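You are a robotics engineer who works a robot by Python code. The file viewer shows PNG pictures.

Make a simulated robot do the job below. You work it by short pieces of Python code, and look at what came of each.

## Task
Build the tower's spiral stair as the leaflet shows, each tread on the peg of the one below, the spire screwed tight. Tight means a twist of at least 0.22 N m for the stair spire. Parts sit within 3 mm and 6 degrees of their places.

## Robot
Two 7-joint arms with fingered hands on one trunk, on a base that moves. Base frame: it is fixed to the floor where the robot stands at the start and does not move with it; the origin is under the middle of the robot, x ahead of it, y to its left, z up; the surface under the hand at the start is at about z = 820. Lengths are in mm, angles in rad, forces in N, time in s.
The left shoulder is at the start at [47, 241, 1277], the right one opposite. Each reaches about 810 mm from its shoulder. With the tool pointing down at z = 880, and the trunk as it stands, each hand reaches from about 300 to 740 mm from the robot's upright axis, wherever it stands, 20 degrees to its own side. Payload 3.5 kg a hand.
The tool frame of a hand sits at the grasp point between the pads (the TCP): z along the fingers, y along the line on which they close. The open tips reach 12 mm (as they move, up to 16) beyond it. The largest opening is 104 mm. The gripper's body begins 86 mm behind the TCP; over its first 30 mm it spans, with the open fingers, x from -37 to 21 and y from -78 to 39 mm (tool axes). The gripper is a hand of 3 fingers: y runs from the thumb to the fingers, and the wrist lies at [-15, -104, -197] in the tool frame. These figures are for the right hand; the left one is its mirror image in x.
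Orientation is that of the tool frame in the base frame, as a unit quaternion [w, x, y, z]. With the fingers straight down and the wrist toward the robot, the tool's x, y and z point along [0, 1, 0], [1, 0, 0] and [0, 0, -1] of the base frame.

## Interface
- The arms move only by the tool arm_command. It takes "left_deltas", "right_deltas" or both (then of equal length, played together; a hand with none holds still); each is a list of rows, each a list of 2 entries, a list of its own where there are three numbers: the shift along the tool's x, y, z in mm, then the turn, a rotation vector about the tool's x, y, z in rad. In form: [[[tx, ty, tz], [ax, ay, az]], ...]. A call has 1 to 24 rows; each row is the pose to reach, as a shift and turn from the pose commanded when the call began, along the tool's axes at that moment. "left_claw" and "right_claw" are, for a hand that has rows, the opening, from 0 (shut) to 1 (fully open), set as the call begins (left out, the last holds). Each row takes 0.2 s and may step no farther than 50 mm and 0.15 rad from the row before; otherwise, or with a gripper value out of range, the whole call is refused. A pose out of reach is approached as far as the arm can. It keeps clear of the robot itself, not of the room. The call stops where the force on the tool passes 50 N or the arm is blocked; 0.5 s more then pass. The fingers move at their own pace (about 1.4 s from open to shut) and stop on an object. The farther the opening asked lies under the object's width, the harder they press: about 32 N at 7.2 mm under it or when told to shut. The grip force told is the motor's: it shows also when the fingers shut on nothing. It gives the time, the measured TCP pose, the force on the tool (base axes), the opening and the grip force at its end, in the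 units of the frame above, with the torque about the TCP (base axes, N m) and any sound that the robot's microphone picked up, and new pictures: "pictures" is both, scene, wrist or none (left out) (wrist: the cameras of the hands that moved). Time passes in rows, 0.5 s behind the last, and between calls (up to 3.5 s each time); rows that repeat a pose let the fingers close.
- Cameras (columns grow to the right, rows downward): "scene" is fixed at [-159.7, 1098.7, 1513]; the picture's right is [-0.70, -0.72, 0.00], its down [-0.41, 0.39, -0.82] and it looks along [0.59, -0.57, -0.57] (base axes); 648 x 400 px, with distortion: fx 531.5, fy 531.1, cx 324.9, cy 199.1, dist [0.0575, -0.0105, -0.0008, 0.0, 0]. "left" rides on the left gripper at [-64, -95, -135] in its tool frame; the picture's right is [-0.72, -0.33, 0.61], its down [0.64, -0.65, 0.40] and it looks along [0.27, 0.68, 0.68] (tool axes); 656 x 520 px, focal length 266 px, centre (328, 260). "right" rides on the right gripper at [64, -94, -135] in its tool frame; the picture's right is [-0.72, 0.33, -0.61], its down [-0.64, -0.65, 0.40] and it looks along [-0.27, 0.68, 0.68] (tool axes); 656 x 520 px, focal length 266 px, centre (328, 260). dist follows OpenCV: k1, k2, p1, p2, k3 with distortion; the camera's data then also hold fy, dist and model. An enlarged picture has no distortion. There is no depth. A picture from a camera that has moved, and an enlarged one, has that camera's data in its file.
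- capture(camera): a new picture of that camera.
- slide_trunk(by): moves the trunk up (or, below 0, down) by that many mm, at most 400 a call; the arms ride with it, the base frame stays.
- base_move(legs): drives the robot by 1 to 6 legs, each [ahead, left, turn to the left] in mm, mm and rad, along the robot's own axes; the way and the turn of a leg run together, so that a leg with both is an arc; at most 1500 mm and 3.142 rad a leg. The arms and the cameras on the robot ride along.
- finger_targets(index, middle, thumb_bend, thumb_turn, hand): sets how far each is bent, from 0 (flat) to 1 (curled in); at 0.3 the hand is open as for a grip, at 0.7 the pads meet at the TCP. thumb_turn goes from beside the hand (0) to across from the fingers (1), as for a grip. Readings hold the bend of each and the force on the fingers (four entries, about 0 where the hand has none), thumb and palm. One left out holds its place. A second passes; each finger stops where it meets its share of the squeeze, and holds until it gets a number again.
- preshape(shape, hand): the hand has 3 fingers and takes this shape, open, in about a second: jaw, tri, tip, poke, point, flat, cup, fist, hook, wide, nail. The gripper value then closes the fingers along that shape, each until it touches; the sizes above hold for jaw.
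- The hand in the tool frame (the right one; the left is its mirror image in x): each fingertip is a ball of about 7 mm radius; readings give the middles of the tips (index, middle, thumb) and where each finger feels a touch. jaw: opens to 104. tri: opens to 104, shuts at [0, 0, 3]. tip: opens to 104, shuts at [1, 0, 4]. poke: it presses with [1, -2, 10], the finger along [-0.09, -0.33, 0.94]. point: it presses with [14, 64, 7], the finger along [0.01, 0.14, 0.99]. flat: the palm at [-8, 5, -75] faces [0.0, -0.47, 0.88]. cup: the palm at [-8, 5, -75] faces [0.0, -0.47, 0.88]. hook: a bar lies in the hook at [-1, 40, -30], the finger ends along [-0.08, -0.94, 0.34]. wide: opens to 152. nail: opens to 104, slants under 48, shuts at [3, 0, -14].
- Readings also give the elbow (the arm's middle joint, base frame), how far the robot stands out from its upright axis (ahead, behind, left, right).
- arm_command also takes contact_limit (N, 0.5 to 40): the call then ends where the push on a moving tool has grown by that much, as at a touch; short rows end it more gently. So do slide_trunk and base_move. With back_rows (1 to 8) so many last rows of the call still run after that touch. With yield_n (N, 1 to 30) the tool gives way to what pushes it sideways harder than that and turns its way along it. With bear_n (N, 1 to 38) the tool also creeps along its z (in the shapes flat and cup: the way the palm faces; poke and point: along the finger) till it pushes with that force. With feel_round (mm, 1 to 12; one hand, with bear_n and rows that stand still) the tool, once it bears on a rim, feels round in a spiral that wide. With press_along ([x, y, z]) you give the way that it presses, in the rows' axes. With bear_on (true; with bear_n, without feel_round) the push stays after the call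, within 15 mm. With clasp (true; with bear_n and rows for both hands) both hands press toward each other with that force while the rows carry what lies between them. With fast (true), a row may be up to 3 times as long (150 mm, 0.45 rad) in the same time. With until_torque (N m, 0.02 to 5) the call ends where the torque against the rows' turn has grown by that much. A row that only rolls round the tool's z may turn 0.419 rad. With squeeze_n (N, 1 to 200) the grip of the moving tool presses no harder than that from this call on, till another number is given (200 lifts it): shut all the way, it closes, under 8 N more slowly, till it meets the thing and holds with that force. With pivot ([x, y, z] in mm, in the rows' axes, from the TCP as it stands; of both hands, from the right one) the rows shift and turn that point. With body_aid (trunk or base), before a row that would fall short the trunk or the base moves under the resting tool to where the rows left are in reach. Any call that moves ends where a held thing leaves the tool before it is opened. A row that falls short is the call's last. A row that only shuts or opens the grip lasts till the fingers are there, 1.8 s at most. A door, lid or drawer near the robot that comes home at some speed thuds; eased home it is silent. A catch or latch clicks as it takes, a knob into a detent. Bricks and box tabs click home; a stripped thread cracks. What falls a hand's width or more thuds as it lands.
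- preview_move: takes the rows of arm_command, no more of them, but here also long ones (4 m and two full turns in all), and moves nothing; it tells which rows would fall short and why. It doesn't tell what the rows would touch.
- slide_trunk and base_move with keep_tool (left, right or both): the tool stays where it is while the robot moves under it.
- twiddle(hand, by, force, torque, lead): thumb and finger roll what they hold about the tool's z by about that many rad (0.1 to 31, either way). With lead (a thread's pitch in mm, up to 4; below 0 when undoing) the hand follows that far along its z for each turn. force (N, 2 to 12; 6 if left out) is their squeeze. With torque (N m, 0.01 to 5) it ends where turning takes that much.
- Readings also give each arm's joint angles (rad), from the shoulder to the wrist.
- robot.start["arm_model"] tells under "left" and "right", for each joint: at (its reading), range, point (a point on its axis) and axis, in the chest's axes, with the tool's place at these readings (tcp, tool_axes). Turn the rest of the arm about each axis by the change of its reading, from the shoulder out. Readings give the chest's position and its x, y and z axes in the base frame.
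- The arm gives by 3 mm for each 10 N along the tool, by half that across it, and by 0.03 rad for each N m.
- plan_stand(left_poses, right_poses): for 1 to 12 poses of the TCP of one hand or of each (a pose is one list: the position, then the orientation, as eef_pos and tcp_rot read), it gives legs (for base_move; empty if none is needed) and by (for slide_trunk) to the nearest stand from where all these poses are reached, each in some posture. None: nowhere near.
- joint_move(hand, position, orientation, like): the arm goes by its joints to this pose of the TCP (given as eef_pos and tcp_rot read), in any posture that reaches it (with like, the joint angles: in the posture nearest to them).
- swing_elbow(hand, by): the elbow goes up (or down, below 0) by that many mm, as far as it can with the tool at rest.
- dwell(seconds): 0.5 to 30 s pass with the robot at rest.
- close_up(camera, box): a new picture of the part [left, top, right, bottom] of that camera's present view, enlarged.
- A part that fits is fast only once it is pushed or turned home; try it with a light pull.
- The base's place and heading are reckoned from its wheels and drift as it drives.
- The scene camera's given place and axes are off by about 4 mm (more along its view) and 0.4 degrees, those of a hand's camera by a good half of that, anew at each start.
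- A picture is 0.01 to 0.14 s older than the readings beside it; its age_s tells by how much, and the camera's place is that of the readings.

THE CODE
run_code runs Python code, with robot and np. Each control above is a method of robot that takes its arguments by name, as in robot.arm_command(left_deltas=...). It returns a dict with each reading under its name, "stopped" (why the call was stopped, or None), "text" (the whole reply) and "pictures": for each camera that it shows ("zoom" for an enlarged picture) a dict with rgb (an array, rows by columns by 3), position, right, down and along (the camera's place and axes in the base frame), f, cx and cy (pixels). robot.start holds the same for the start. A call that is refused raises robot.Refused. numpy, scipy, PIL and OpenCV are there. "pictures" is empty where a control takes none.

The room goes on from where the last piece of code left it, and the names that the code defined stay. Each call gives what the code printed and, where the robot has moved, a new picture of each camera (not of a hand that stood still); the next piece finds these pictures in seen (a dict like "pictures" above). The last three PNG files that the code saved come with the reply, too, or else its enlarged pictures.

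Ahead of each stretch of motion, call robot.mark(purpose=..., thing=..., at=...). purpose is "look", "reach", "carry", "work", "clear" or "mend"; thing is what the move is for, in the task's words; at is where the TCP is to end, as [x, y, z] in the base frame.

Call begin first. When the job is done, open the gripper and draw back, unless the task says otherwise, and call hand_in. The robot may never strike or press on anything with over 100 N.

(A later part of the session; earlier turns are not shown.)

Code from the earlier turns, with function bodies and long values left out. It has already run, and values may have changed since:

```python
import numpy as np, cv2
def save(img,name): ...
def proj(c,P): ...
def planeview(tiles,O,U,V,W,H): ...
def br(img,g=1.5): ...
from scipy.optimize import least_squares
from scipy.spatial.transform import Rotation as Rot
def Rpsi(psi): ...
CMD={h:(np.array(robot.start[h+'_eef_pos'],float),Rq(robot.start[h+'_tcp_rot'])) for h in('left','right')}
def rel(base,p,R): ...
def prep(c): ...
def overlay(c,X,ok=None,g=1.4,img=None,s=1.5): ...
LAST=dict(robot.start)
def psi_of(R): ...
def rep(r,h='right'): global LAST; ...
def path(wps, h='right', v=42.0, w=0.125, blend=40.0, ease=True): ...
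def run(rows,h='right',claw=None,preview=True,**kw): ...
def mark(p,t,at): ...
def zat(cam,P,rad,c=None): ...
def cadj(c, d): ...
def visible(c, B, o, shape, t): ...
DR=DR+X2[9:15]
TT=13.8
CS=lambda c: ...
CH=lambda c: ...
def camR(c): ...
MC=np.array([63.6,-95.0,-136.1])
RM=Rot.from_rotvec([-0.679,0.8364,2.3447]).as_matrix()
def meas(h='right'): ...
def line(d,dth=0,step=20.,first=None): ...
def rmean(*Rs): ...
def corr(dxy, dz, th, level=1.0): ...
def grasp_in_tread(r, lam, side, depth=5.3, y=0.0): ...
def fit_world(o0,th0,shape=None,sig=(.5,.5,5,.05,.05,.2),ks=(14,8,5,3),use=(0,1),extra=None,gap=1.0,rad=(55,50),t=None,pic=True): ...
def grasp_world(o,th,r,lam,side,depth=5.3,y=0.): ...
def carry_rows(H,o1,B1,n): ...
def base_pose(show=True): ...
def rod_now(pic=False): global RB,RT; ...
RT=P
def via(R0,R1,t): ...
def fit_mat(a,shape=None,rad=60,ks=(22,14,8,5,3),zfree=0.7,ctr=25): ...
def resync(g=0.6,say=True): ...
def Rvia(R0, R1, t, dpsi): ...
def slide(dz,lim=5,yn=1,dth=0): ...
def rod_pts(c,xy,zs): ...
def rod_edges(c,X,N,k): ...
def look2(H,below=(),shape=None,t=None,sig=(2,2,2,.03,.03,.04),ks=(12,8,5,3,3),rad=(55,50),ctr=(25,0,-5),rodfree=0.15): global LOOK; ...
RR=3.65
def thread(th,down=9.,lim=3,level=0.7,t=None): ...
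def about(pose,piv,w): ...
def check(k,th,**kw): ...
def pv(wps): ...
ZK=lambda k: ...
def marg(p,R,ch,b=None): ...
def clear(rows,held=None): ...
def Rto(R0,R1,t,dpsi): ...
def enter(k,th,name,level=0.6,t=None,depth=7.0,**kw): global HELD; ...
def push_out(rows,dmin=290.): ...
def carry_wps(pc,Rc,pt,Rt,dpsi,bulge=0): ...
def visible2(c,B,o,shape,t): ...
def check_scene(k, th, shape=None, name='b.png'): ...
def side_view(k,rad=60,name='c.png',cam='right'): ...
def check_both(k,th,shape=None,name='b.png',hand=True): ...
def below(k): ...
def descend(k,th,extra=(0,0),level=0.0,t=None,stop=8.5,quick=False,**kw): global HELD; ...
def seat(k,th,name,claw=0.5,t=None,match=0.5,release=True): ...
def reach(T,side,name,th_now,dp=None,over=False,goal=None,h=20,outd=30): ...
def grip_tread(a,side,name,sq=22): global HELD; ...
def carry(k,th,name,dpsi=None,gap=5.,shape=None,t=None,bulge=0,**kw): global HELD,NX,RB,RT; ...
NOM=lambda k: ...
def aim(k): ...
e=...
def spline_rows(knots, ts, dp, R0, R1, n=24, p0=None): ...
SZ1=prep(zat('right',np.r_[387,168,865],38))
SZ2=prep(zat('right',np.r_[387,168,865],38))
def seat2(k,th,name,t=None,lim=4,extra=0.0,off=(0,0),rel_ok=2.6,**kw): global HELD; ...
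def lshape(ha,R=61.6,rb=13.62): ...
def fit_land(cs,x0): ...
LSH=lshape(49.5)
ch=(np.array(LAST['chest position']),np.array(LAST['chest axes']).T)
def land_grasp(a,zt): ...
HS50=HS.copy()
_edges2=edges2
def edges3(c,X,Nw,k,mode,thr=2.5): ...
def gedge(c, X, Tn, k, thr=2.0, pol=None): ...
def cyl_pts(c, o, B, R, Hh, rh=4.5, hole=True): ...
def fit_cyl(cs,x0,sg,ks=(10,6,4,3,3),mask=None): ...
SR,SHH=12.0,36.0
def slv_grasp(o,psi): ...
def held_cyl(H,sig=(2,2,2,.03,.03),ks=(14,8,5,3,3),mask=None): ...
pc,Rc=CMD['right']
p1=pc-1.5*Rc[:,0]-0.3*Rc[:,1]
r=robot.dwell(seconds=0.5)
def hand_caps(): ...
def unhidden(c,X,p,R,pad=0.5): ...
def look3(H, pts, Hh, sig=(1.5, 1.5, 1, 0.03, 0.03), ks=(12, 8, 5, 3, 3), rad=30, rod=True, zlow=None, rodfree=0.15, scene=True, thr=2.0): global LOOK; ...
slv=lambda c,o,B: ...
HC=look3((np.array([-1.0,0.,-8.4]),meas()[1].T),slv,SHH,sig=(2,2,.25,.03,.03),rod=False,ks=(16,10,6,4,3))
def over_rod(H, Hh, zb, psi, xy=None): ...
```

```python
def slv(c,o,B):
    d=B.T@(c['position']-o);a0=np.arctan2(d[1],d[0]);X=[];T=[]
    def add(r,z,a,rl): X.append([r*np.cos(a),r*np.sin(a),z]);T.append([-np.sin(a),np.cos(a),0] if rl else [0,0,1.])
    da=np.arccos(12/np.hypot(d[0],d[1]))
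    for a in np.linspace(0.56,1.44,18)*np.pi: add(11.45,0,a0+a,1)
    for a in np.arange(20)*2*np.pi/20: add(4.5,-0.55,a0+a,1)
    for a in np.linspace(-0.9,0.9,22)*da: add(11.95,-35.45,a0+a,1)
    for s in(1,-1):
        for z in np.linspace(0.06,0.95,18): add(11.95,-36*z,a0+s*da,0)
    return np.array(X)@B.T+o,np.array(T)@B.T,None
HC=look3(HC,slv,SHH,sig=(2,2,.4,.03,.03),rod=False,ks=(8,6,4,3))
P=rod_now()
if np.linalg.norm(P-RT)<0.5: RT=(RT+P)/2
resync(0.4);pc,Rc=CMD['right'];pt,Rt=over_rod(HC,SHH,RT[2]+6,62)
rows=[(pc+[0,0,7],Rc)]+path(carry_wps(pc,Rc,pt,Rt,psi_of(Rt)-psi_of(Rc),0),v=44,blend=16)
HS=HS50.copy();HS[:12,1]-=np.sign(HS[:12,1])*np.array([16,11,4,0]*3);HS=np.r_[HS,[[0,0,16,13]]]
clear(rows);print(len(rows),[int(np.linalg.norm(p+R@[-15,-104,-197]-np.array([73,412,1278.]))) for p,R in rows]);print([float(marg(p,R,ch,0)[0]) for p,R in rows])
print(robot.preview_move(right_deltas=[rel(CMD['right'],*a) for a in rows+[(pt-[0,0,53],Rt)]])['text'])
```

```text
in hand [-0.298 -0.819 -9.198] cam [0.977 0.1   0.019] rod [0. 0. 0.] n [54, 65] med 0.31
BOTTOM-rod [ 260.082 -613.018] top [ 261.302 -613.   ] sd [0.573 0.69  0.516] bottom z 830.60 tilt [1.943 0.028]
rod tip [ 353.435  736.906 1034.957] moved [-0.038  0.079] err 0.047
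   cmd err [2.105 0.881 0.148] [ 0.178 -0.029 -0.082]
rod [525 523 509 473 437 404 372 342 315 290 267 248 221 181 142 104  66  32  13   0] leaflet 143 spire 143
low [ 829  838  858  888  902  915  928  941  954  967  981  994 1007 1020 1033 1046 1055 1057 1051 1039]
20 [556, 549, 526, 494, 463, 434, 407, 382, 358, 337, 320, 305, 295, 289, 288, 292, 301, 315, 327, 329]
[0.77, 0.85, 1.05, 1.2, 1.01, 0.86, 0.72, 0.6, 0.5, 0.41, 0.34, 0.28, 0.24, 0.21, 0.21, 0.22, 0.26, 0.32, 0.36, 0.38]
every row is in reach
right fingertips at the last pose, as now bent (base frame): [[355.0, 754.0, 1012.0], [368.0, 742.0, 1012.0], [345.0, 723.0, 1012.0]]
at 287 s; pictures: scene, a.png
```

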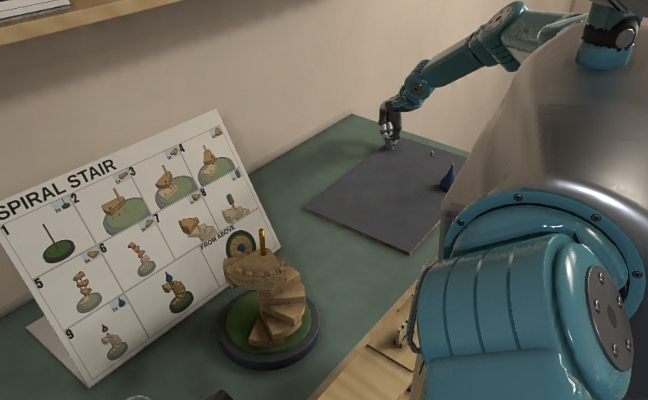

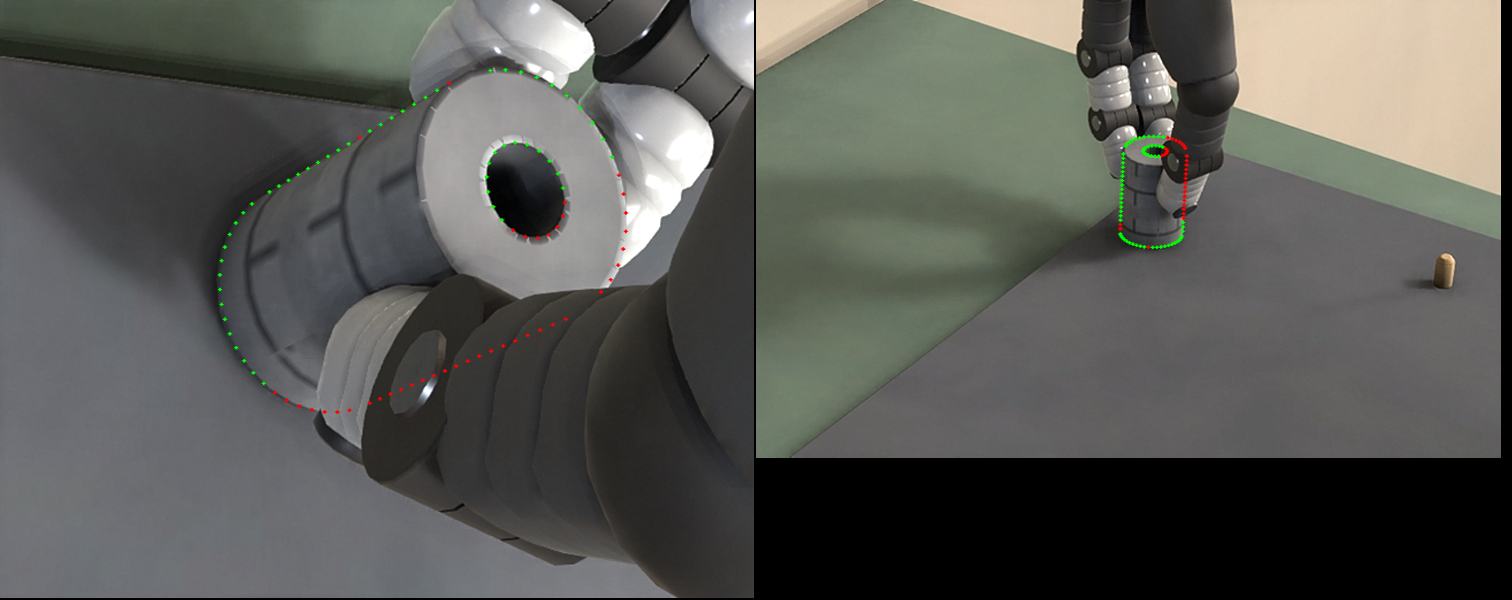

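```python
HC=(np.array([-0.5,-0.8,-8.8]),HC[1]@Rot.from_rotvec([0,-0.015,0]).as_matrix());print(np.degrees((meas()[1]@HC[1])[:2,2]))
pt,Rt=over_rod(HC,SHH,RT[2]+6.5,70)
rows=[(pc+[0,0,7],Rc)]+path(carry_wps(pc,Rc,pt,Rt,psi_of(Rt)-psi_of(Rc),32),v=44,blend=16);clear(rows)
mark('carry','sleeve',pt-[0,0,53]);r=run(rows)
if r: print(r['right_finger forces'],r['right_joint angles']);HC=look3(HC,slv,SHH,ks=(18,12,8,5,3,3))
```

```text
[ 1.128 -0.024]
rod [525 523 507 469 431 394 358 324 292 262 234 208 185 168 139 112  88  66  32  14   1] leaflet 101 spire 143
low [ 829  838  858  887  897  907  916  926  936  946  955  965  975  985  997 1013 1029 1045 1056 1052 1040]
t 291.3 stop None p [ 351.553  738.386 1068.441] psi 70.01 z-axis [-0.009  0.019 -1.   ] F [-0.7, -0.6, -0.4] T [-0.02, -0.04, 0.01] open 14.3 grip 9.6
    ["right joints allow a turn about the tool's z of: [2.443, -3.316]"]
[7.1, 2.1, 0.1, 0.1, 8.4, 0.0] [1.868, 0.59, -1.861, 2.098, 1.178, -0.813, 0.824]
in hand [ 0.427 -1.263 -9.744] cam [1.61  0.827 0.737] rod [-0.002  0.084  0.084] n [56, 75, 36, 37, 44, 35] med 0.40
BOTTOM-rod [-1.596 -0.223] top [-0.786  0.323] sd [0.143 0.114 0.176] bottom z 1042.43 tilt [1.29 0.87]
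at 291 s; pictures: scene, right, a.png
```

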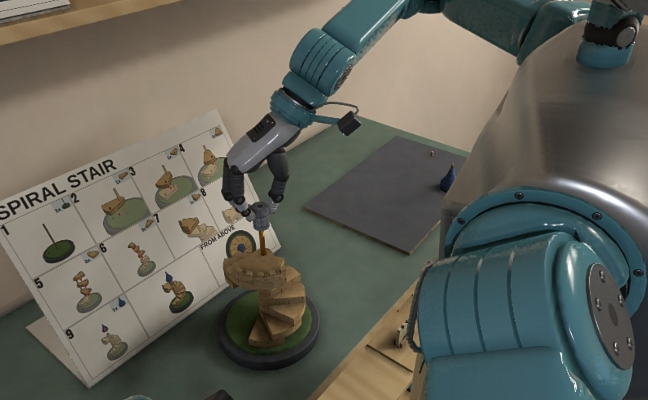

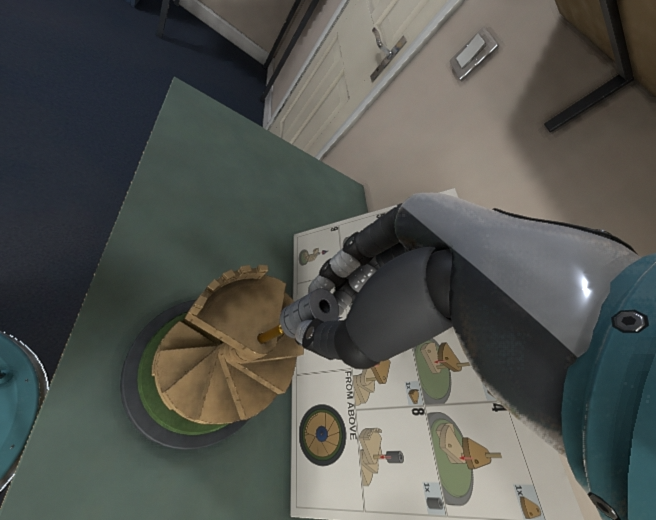

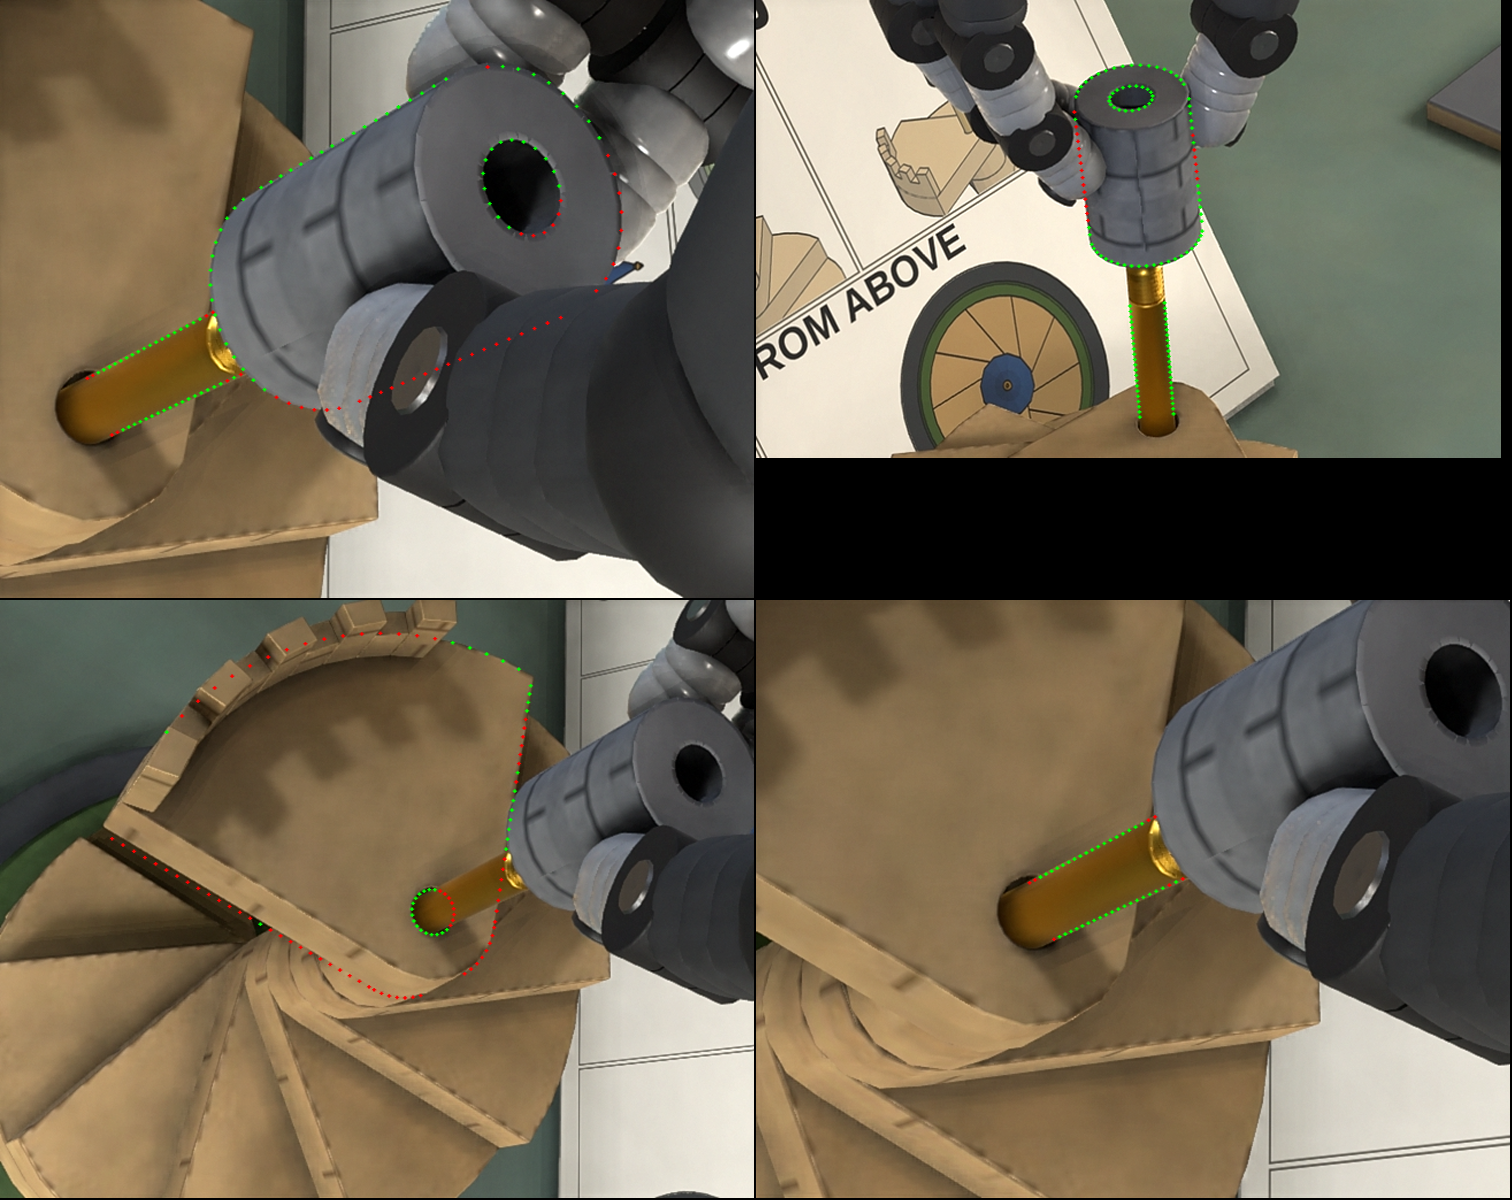

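```python
NX10=check_both(10,124.3,shape=LSH)
HC=look3(HC,slv,SHH,ks=(6,4,3,3))
```

```text
tread 10 theta 125.29 step 59.52 hole above seat 1.80 socket -0.42 tilt [-1.571  2.289] n [69, 34] next 161.52
in hand [ 0.487 -1.376 -9.885] cam [1.491 0.76  0.946] rod [0.002 0.082 0.077] n [55, 77, 37, 37, 44, 34] med 0.39
BOTTOM-rod [-1.581 -0.223] top [-0.804  0.304] sd [0.143 0.115 0.183] bottom z 1042.40 tilt [1.236 0.839]
at 291 s; pictures: b.png, a.png
```

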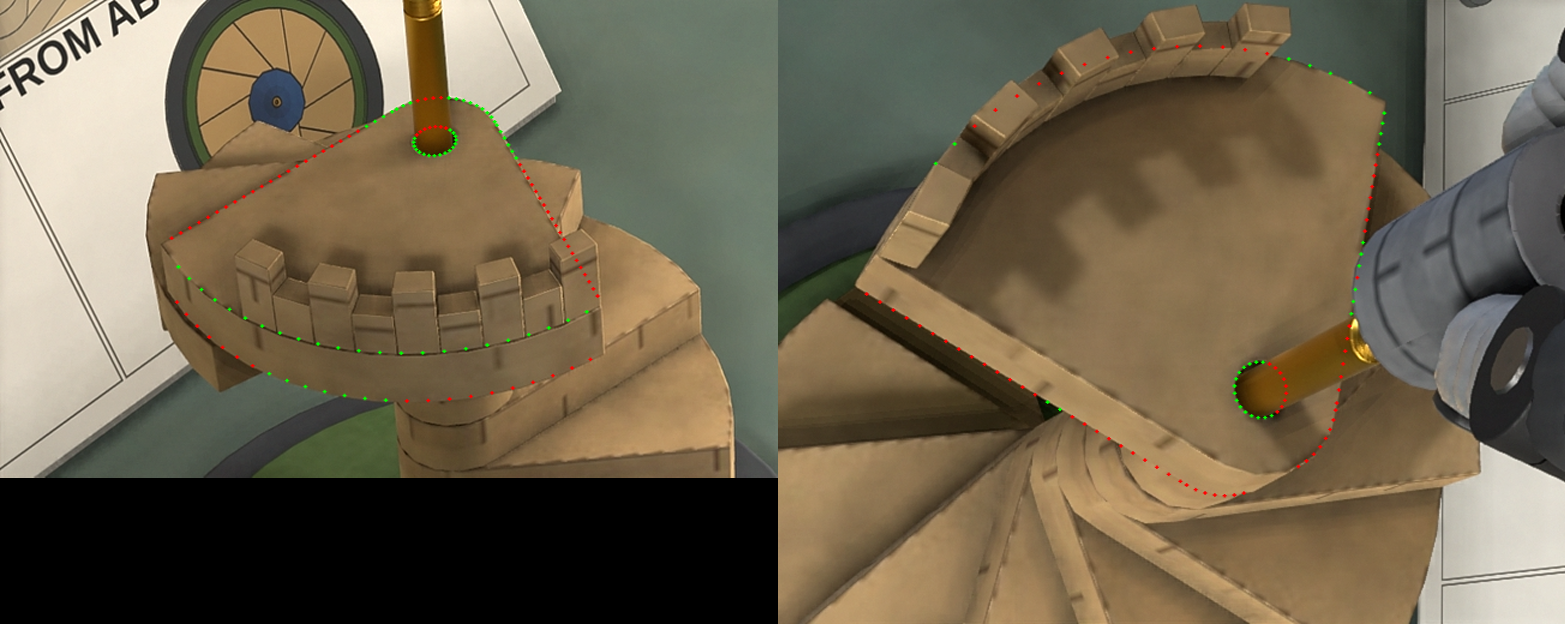

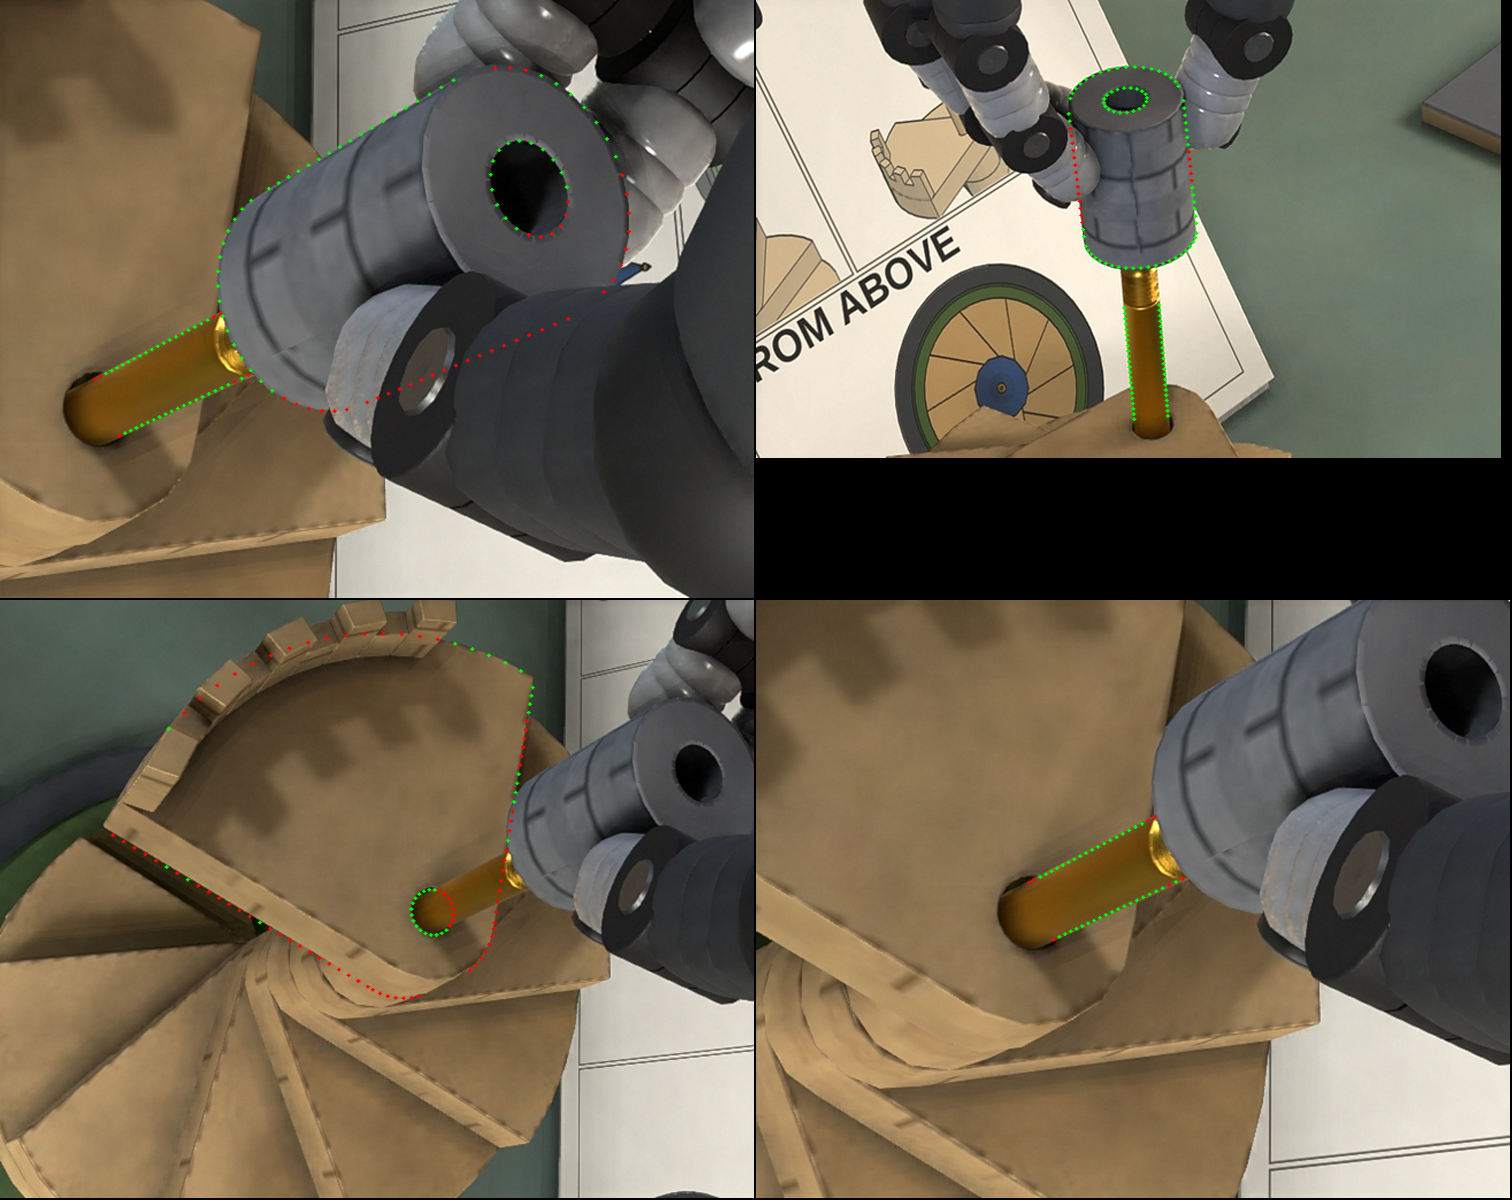

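```python
def corr3(dxy,level=1.0):
    pt,Rt=LOOK['pt'],LOOK['Rt'];CMD['right']=(pt,Rt);Q_=Rot.from_rotvec(level*np.cross(LOOK['B'][:,2],[0,0,1.])).as_matrix();ob=LOOK['ob']
    return Q_@(pt-ob)+ob+np.r_[dxy,0],Q_@Rt
p1,R1=corr3(-LOOK['err']+[0.05,-0.05],0.85);gap=LOOK['ob'][2]-RT[2]
mark('work','sleeve',p1-[0,0,LOOK['ob'][2]-ZK(10)-1])
r=run([(p1-[0,0,z],R1) for z in(gap-4.5,gap-2,gap+0.5,gap+2.5,gap+5,gap+7)],contact_limit=3.5)
print(r['right_finger forces']);HC=look3(HC,slv,SHH)
```

```text
t 292.8 stop None p [ 354.329  737.378 1054.499] psi 70.01 z-axis [ 0.01   0.031 -0.999] F [-0.1, 0.8, 0.7] T [-0.01, -0.02, 0.0] open 13.8 grip 10.3
    ["right joints allow a turn about the tool's z of: [2.269, -3.316]"]
[7.3, 1.6, 0.1, 0.1, 8.6, 0.0]
in hand [ 0.841 -1.437 -9.799] cam [-0.097  0.201  2.398] rod [0.018 0.078 0.08 ] n [57, 79, 22, 23, 36, 31] med 0.35
BOTTOM-rod [0.489 0.204] top [0.603 0.279] sd [0.13  0.113 0.173] bottom z 1026.49 tilt [0.182 0.12 ]
at 293 s; pictures: scene, right, a.png
```

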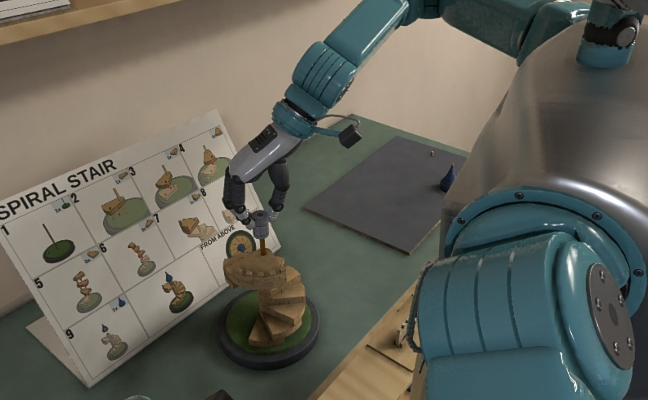

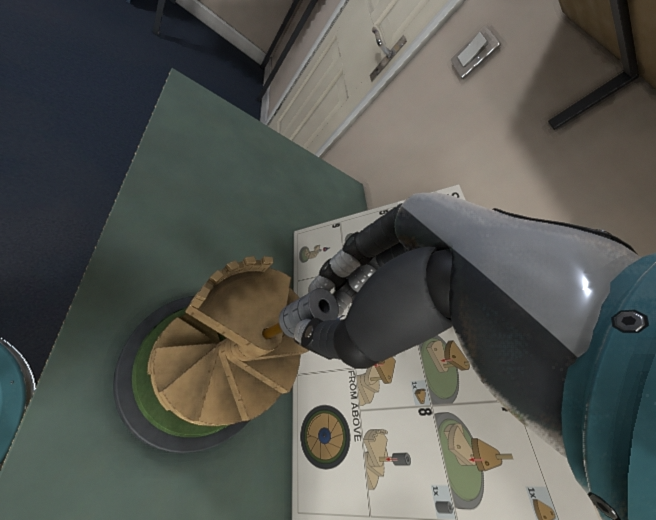

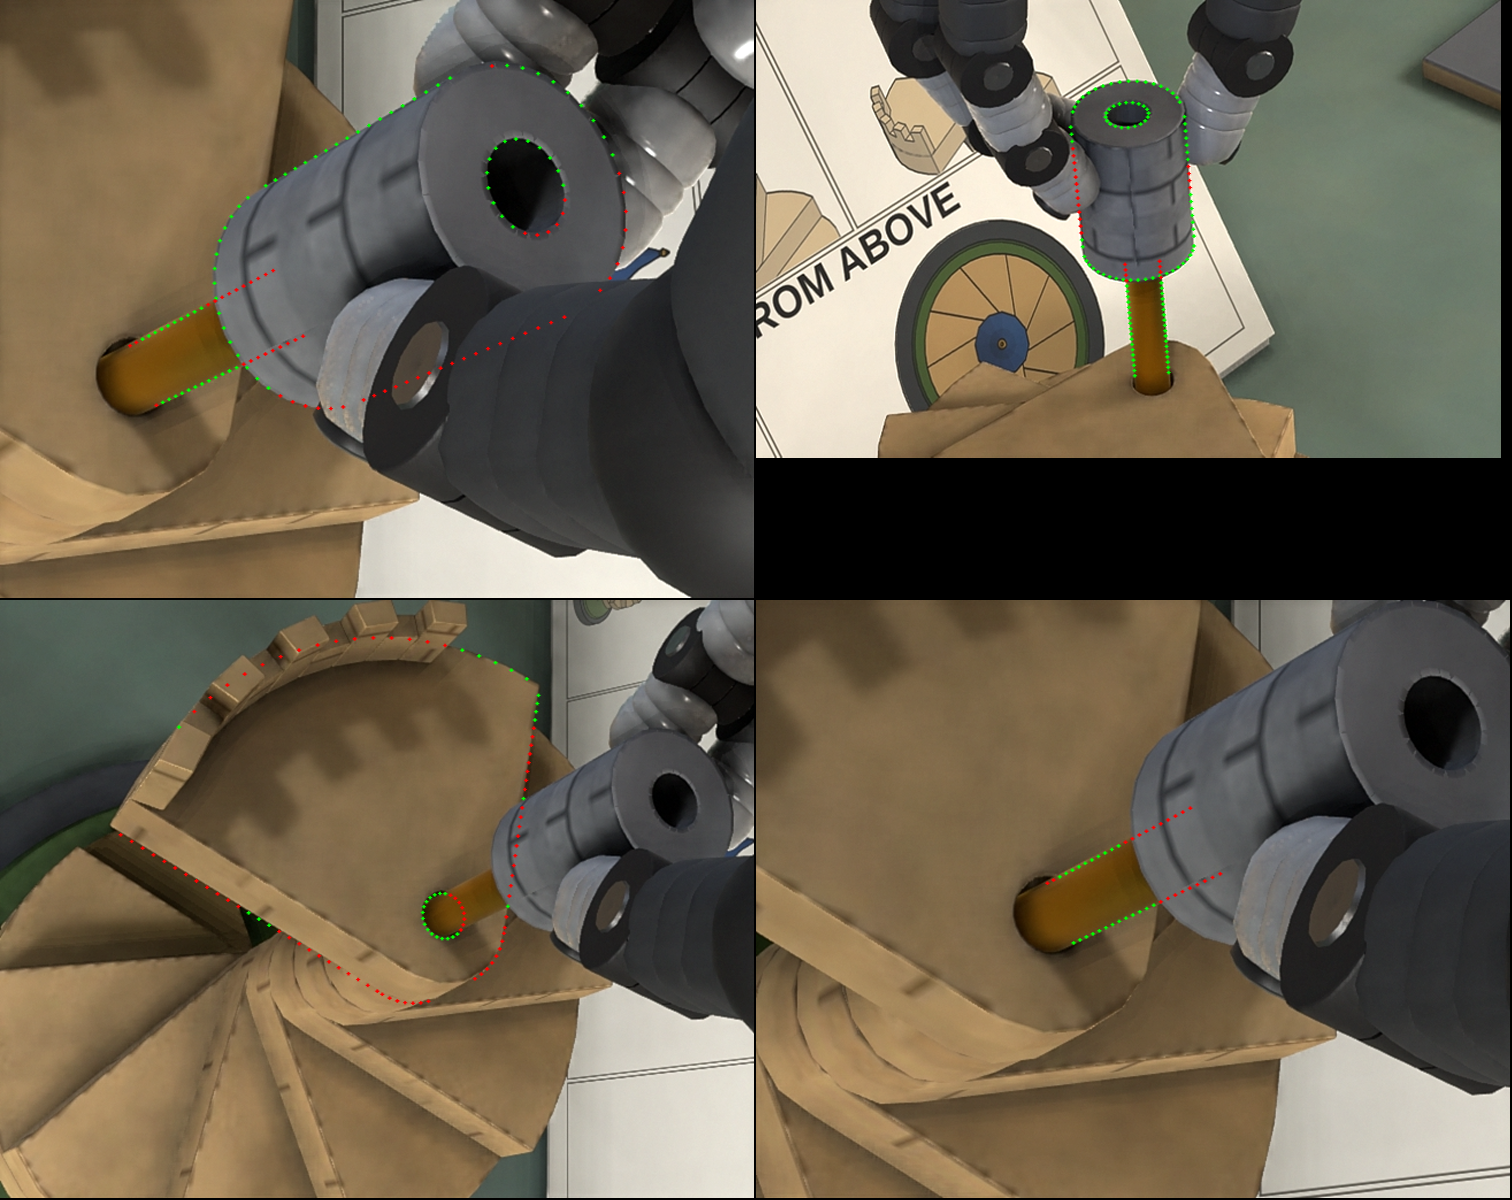

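```python
p1,R1=corr3(-LOOK['err']+[0.05,-0.08],0.0);D=LOOK['ob'][2]-ZK(10)-0.6
r=run([(p1-[0,0,z],R1) for z in(0.2,1.0,2.2,4,9,19,29,D-4,D-2,D-0.8,D+0.4)],contact_limit=4)
print(r['right_finger forces']);HC=look3(HC,slv,SHH);print('above landing seat %.2f'%(LOOK['ob'][2]-ZK(10)))
```

```text
t 296.0 stop None p [ 354.289  738.029 1016.165] psi 70.03 z-axis [ 0.012  0.032 -0.999] F [0.3, 0.4, 1.5] T [0.0, -0.01, 0.0] open 13.6 grip 9.7
    ["right joints allow a turn about the tool's z of: [2.269, -0.349]"]
[7.1, 2.4, 0.0, 0.1, 8.7, 0.0]
in hand [ 0.187 -1.115 -8.893] cam [-0.3    0.587  0.64 ] rod [-0.021  0.011  0.   ] n [51, 68, 19] med 0.31
BOTTOM-rod [ 0.527 -0.277] top [ 0.381 -0.102] sd [0.217 0.166 0.206] bottom z 988.15 tilt [-0.231  0.279]
above landing seat 1.26
at 296 s; pictures: scene, right
```

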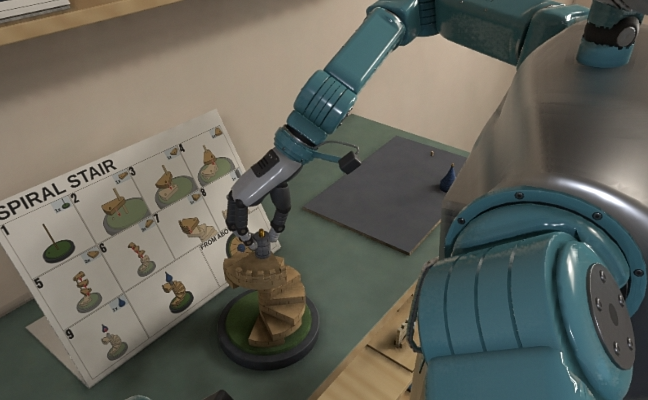

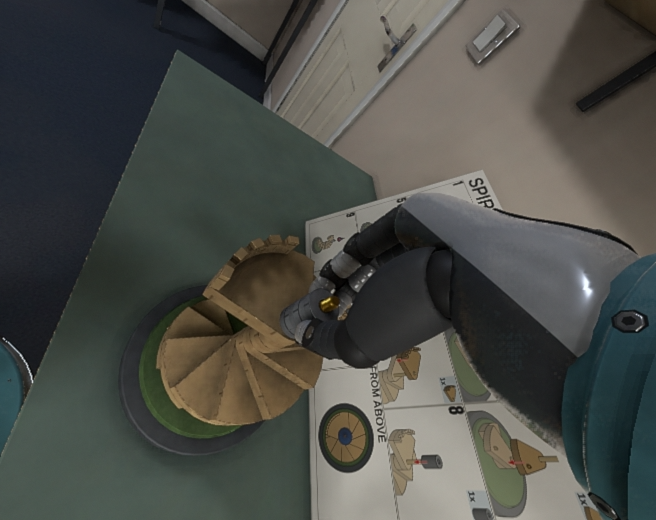

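```python
z1=CH(zat('right',RT-[0,0,5],5));z2=CS(zat('scene',RT-[0,0,5],5))
def axial(c,P,hw,z0,z1_,s):
    d=np.r_[(P[:2]-c['position'][:2]),0];d/=np.linalg.norm(d);rt=np.cross(d,[0,0,1.])
    return planeview([c],np.r_[P[:2],z1_]-hw*rt,rt/s,np.array([0,0,-1/s]),int(2*hw*s),int((z1_-z0)*s))
A=[br(axial(c,RT,9,1014,1042,22),1.3) for c in(z1,z2)]
for im in A:
    for z in range(1014,1042): cv2.line(im,(0,int((1042-z)*22)),(14 if z%5 else 34,int((1042-z)*22)),(255,255,255),1)
save(np.hstack(A),'a.png')
cs_=CS(prep(zat('scene',np.array([387,168,865.]),5)));P=np.array([387,168,830.5])
Bv=[br(axial(c,P,36,815,915,7),2.0) for c in(cs_,CH(SZ2),CH(SZ1))]
for im in Bv:
    for z in range(820,915,10): cv2.line(im,(0,int((915-z)*7)),(30,int((915-z)*7)),(255,255,0),1);cv2.putText(im,str(z),(32,int((915-z)*7)+4),0,.4,(255,255,0))
    cv2.line(im,(252,0),(252,700),(0,255,0),1)
save(np.hstack(Bv),'b.png')
```

```text
at 296 s; pictures: a.png, b.png
```

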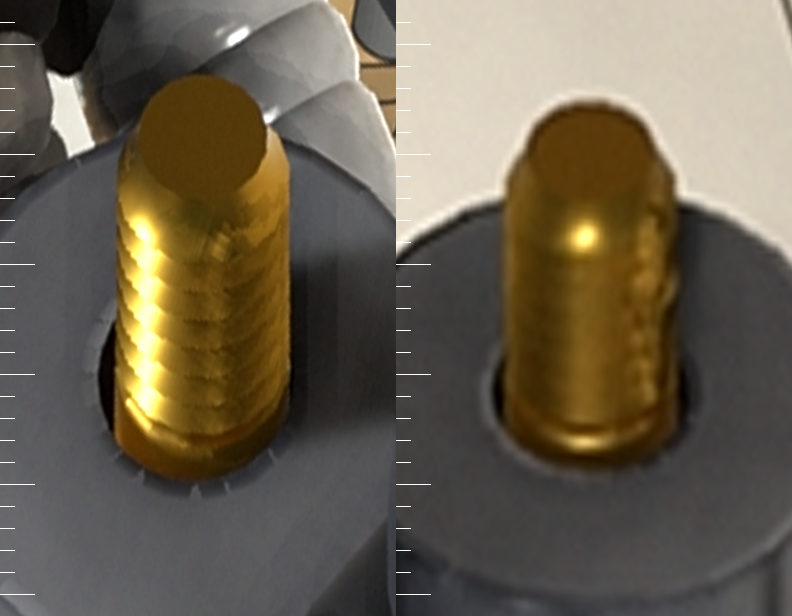

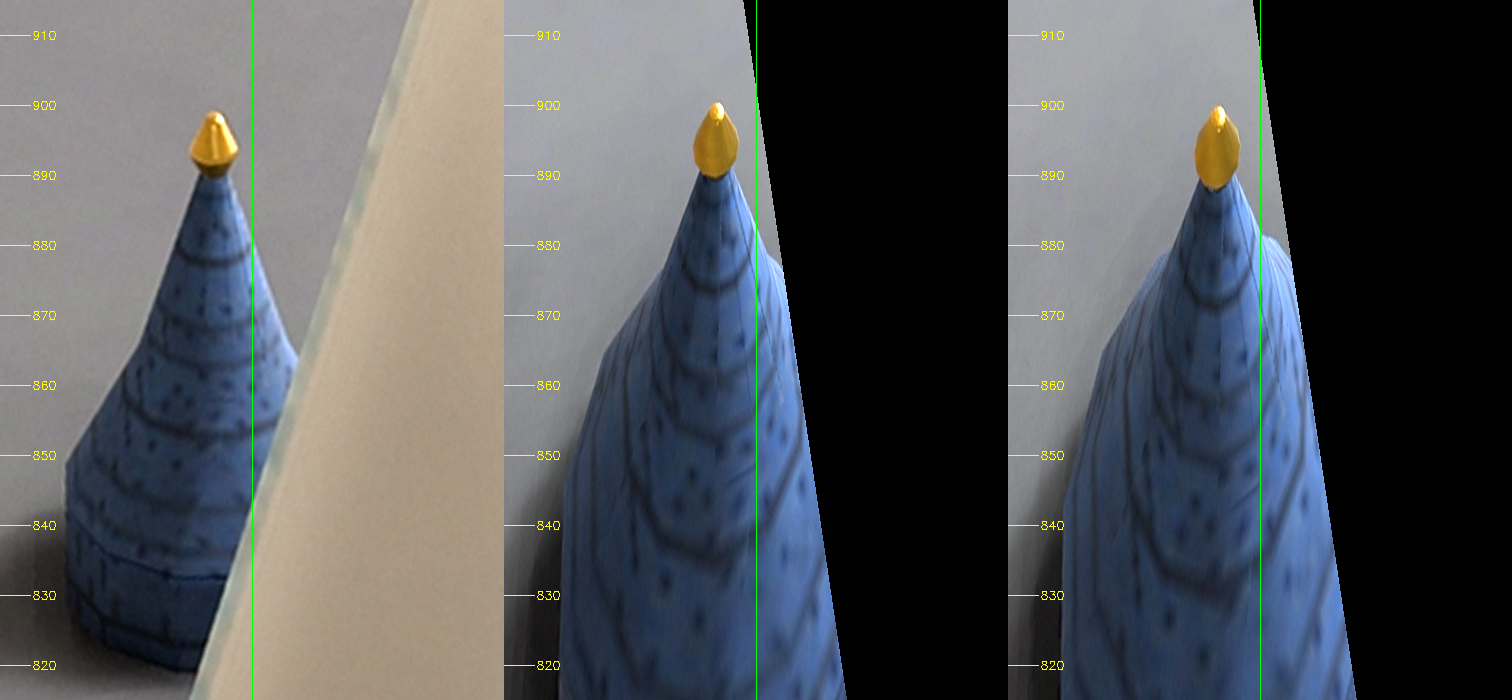

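```python
def gold_top(c,P):
    u,v=proj(c,P)[0];im=c['rgb'].astype(float);m=(im[...,0]>1.6*im[...,2])&(im[...,0]>45)
    yy,xx=np.nonzero(m);k=np.hypot(xx-u,yy-v)<45;return xx[k].mean()+.5,yy[k].mean()+.5
cams_=[cs_,CH(SZ2),CH(SZ1)];uv=[gold_top(c,np.array([392,169,895.])) for c in cams_];print(uv)
s=least_squares(lambda X:np.concatenate([(proj(c,X)[0]-np.array(q))*np.linalg.norm(X-c['position'])/c['f'] for c,q in zip(cams_,uv)]),[390,168,895.]);print(s.x,s.fun)
SP=s.x.copy()
PROF=np.array([[21.5,0],[21.5,13.5],[11,33],[2.6,59]])
def spire_wire(o,B,phi,prof=PROF):
    a=np.radians(phi)+np.arange(12)*np.pi/6;V=[np.c_[r*np.cos(a),r*np.sin(a),np.full(12,z)]@B.T+o for r,z in prof];return V
def draw_spire(c,o,B,phi,prof=PROF,g=2.2,s=1.3,img=None):
    if img is None: img=cv2.resize(br(c['rgb'],g),None,fx=s,fy=s,interpolation=cv2.INTER_CUBIC)
    for v in spire_wire(o,B,phi,prof):
        for q in proj(c,v): cv2.circle(img,(int((q[0]*s-.5)*16),int((q[1]*s-.5)*16)),26,(255,60,60),-1,cv2.LINE_AA,4)
    return img
o=np.r_[SP[:2],830.5]
save(np.hstack([draw_spire(cams_[1],o,np.eye(3),0,s=2)[560:1040,340:1060],draw_spire(cams_[0],o,np.eye(3),0,s=2)[170:650,350:900]]),'a.png')
```

```text
[(np.float64(338.5135746606335), np.float64(144.14705882352942)), (np.float64(452.1268115942029), np.float64(463.14202898550724)), (np.float64(443.130289532294), np.float64(453.4695619896065))]
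[393.098 168.112 892.698] [-0.023 -0.093 -0.408 -0.384  0.349  0.428]
at 296 s; pictures: a.png
```

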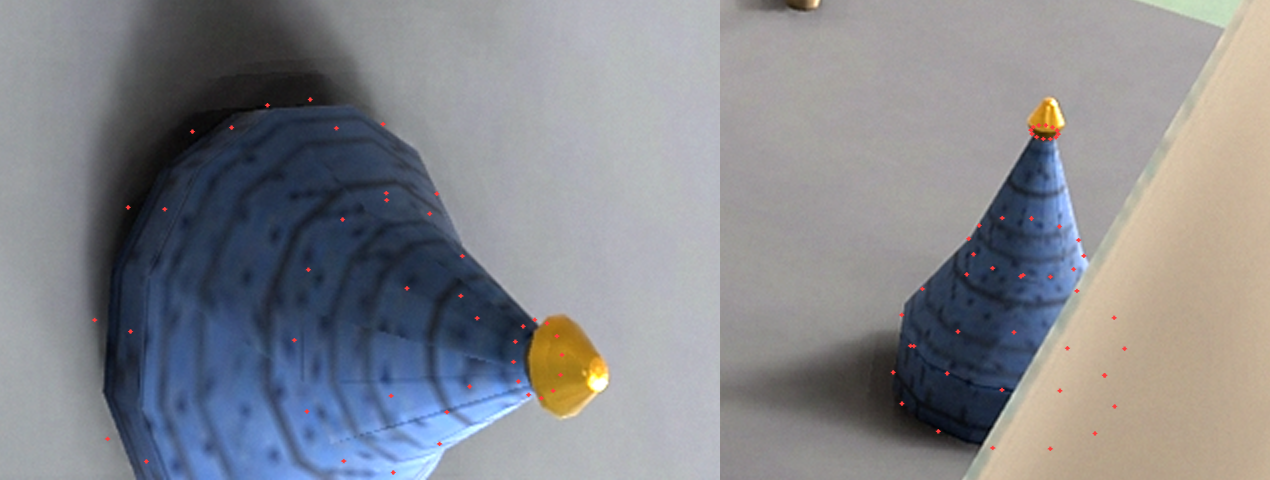

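```python
CMD['right']=(LOOK['pt'],LOOK['Rt']);mark('clear','sleeve',LOOK['pt']+[0,0,45])
r=run([(LOOK['pt']+[0,0,0.2],LOOK['Rt'])],claw=0.45)
HS=HS50.copy();SPI=SP[:2].copy();pc,Rc=CMD['right'];Rg=Rpsi(15);pg=np.r_[SP[:2],922];u=(pg-pc)*[1,1,0];u/=np.linalg.norm(u);nn=np.array([-u[1],u[0],0])
wps=[(np.r_[pc[:2],RT[2]+30],Rc),(np.r_[(pc+110*u+35*nn)[:2],RT[2]+28],via(Rc,Rg,.15)),(np.r_[((pc+pg)/2+65*nn)[:2],1000],via(Rc,Rg,.55)),(pg-50*u+14*nn+[0,0,22],via(Rc,Rg,.95)),(pg,Rg)]
rows=[(pc+[0,0,8],Rc)]+path(wps,v=42,blend=18);print(len(rows));clear(rows)
print([int(np.linalg.norm(p+R@[-15,-104,-197]-np.array([73,412,1278.]))) for p,R in rows]);print([float(marg(p,R,ch,0)[0]) for p,R in rows])
print(robot.preview_move(right_deltas=[rel(CMD['right'],*a) for a in rows+[(pg-[0,0,82],Rg)]])['text'])
```

```text
t 297.5 stop None p [ 354.1    738.027 1015.701] psi 70.05 z-axis [ 0.012  0.031 -0.999] F [-0.4, 0.0, 0.0] T [0.0, -0.01, -0.02] open 45.3 grip 0.0
    ["right joints allow a turn about the tool's z of: [2.269, -0.349]"]
18
rod [ 21  21  21  22  39  75 109 147 186 226 266 305 344 380 411 443 474 497] leaflet 143 spire 27
low [1005 1015 1031 1052 1051 1043 1029 1015 1001  988  978  969  959  949  940  929  916  910]
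[342, 340, 332, 319, 310, 302, 296, 295, 299, 305, 305, 309, 318, 331, 347, 367, 386, 395]
[0.43, 0.42, 0.39, 0.33, 0.3, 0.26, 0.24, 0.24, 0.25, 0.28, 0.28, 0.29, 0.33, 0.38, 0.45, 0.54, 0.62, 0.67]
every row is in reach
right fingertips at the last pose, as now bent (base frame): [[420.0, 181.0, 837.0], [426.0, 165.0, 837.0], [363.0, 159.0, 838.0]]
at 298 s; pictures: scene, right
```

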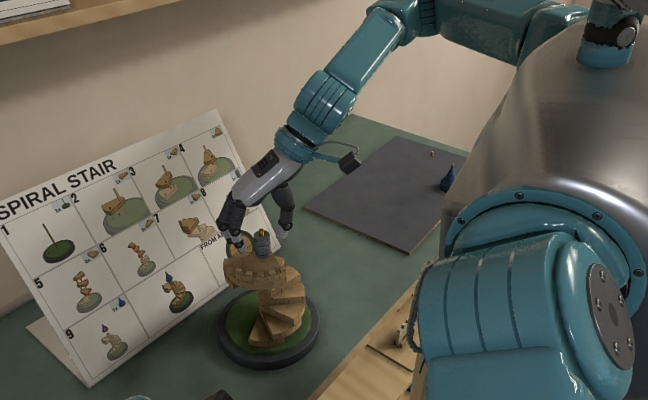

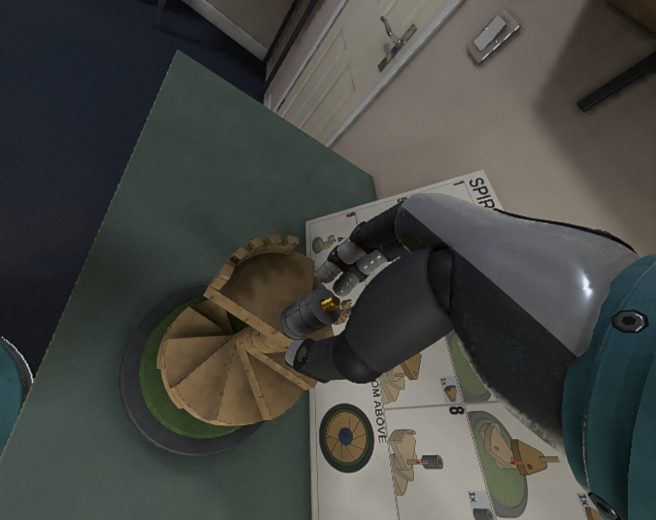

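```python
mark('reach','spire',np.r_[SP[:2],842])
r=run(rows,claw=0.8)
if r:
    r=robot.preshape(shape='tip',hand='right');rep(r,'right');print(r['right_fingertips'],r['right_bend'],r['right_shape'])
    SZ3=CH(prep(zat('right',np.r_[SP[:2],858],45)));SZ4=CS(prep(zat('scene',np.r_[SP[:2],915],90)))
    save(draw_spire(SZ3,np.r_[SP[:2],830.5],np.eye(3),0),'a.png');save(cv2.resize(br(SZ4['rgb'],1.8),None,fx=1.5,fy=1.5,interpolation=cv2.INTER_CUBIC),'b.png')
```

```text
t 301.6 stop None p [393.836 169.69  921.546] psi 15.24 z-axis [-0.     0.001 -1.   ] F [-0.5, 0.8, 1.1] T [-0.02, 0.0, -0.01] open 83.2 grip 0.0
    ["right joints allow a turn about the tool's z of: [0.0, 0.0]"]
t 302.5 stop None p [393.916 169.879 921.659] psi 15.25 z-axis [-0.001 -0.    -1.   ] F [0.6, 0.5, 1.0] T [0.04, 0.0, 0.03] open 98.0 grip 0.1
[[-0.2, 58.1, 1.9], [-8.8, -4.2, -44.8], [0.1, -58.7, 1.6]] [0.31, 0.91, 0.3, 0.96] tip
at 306 s; pictures: scene, right, a.png, b.png
```

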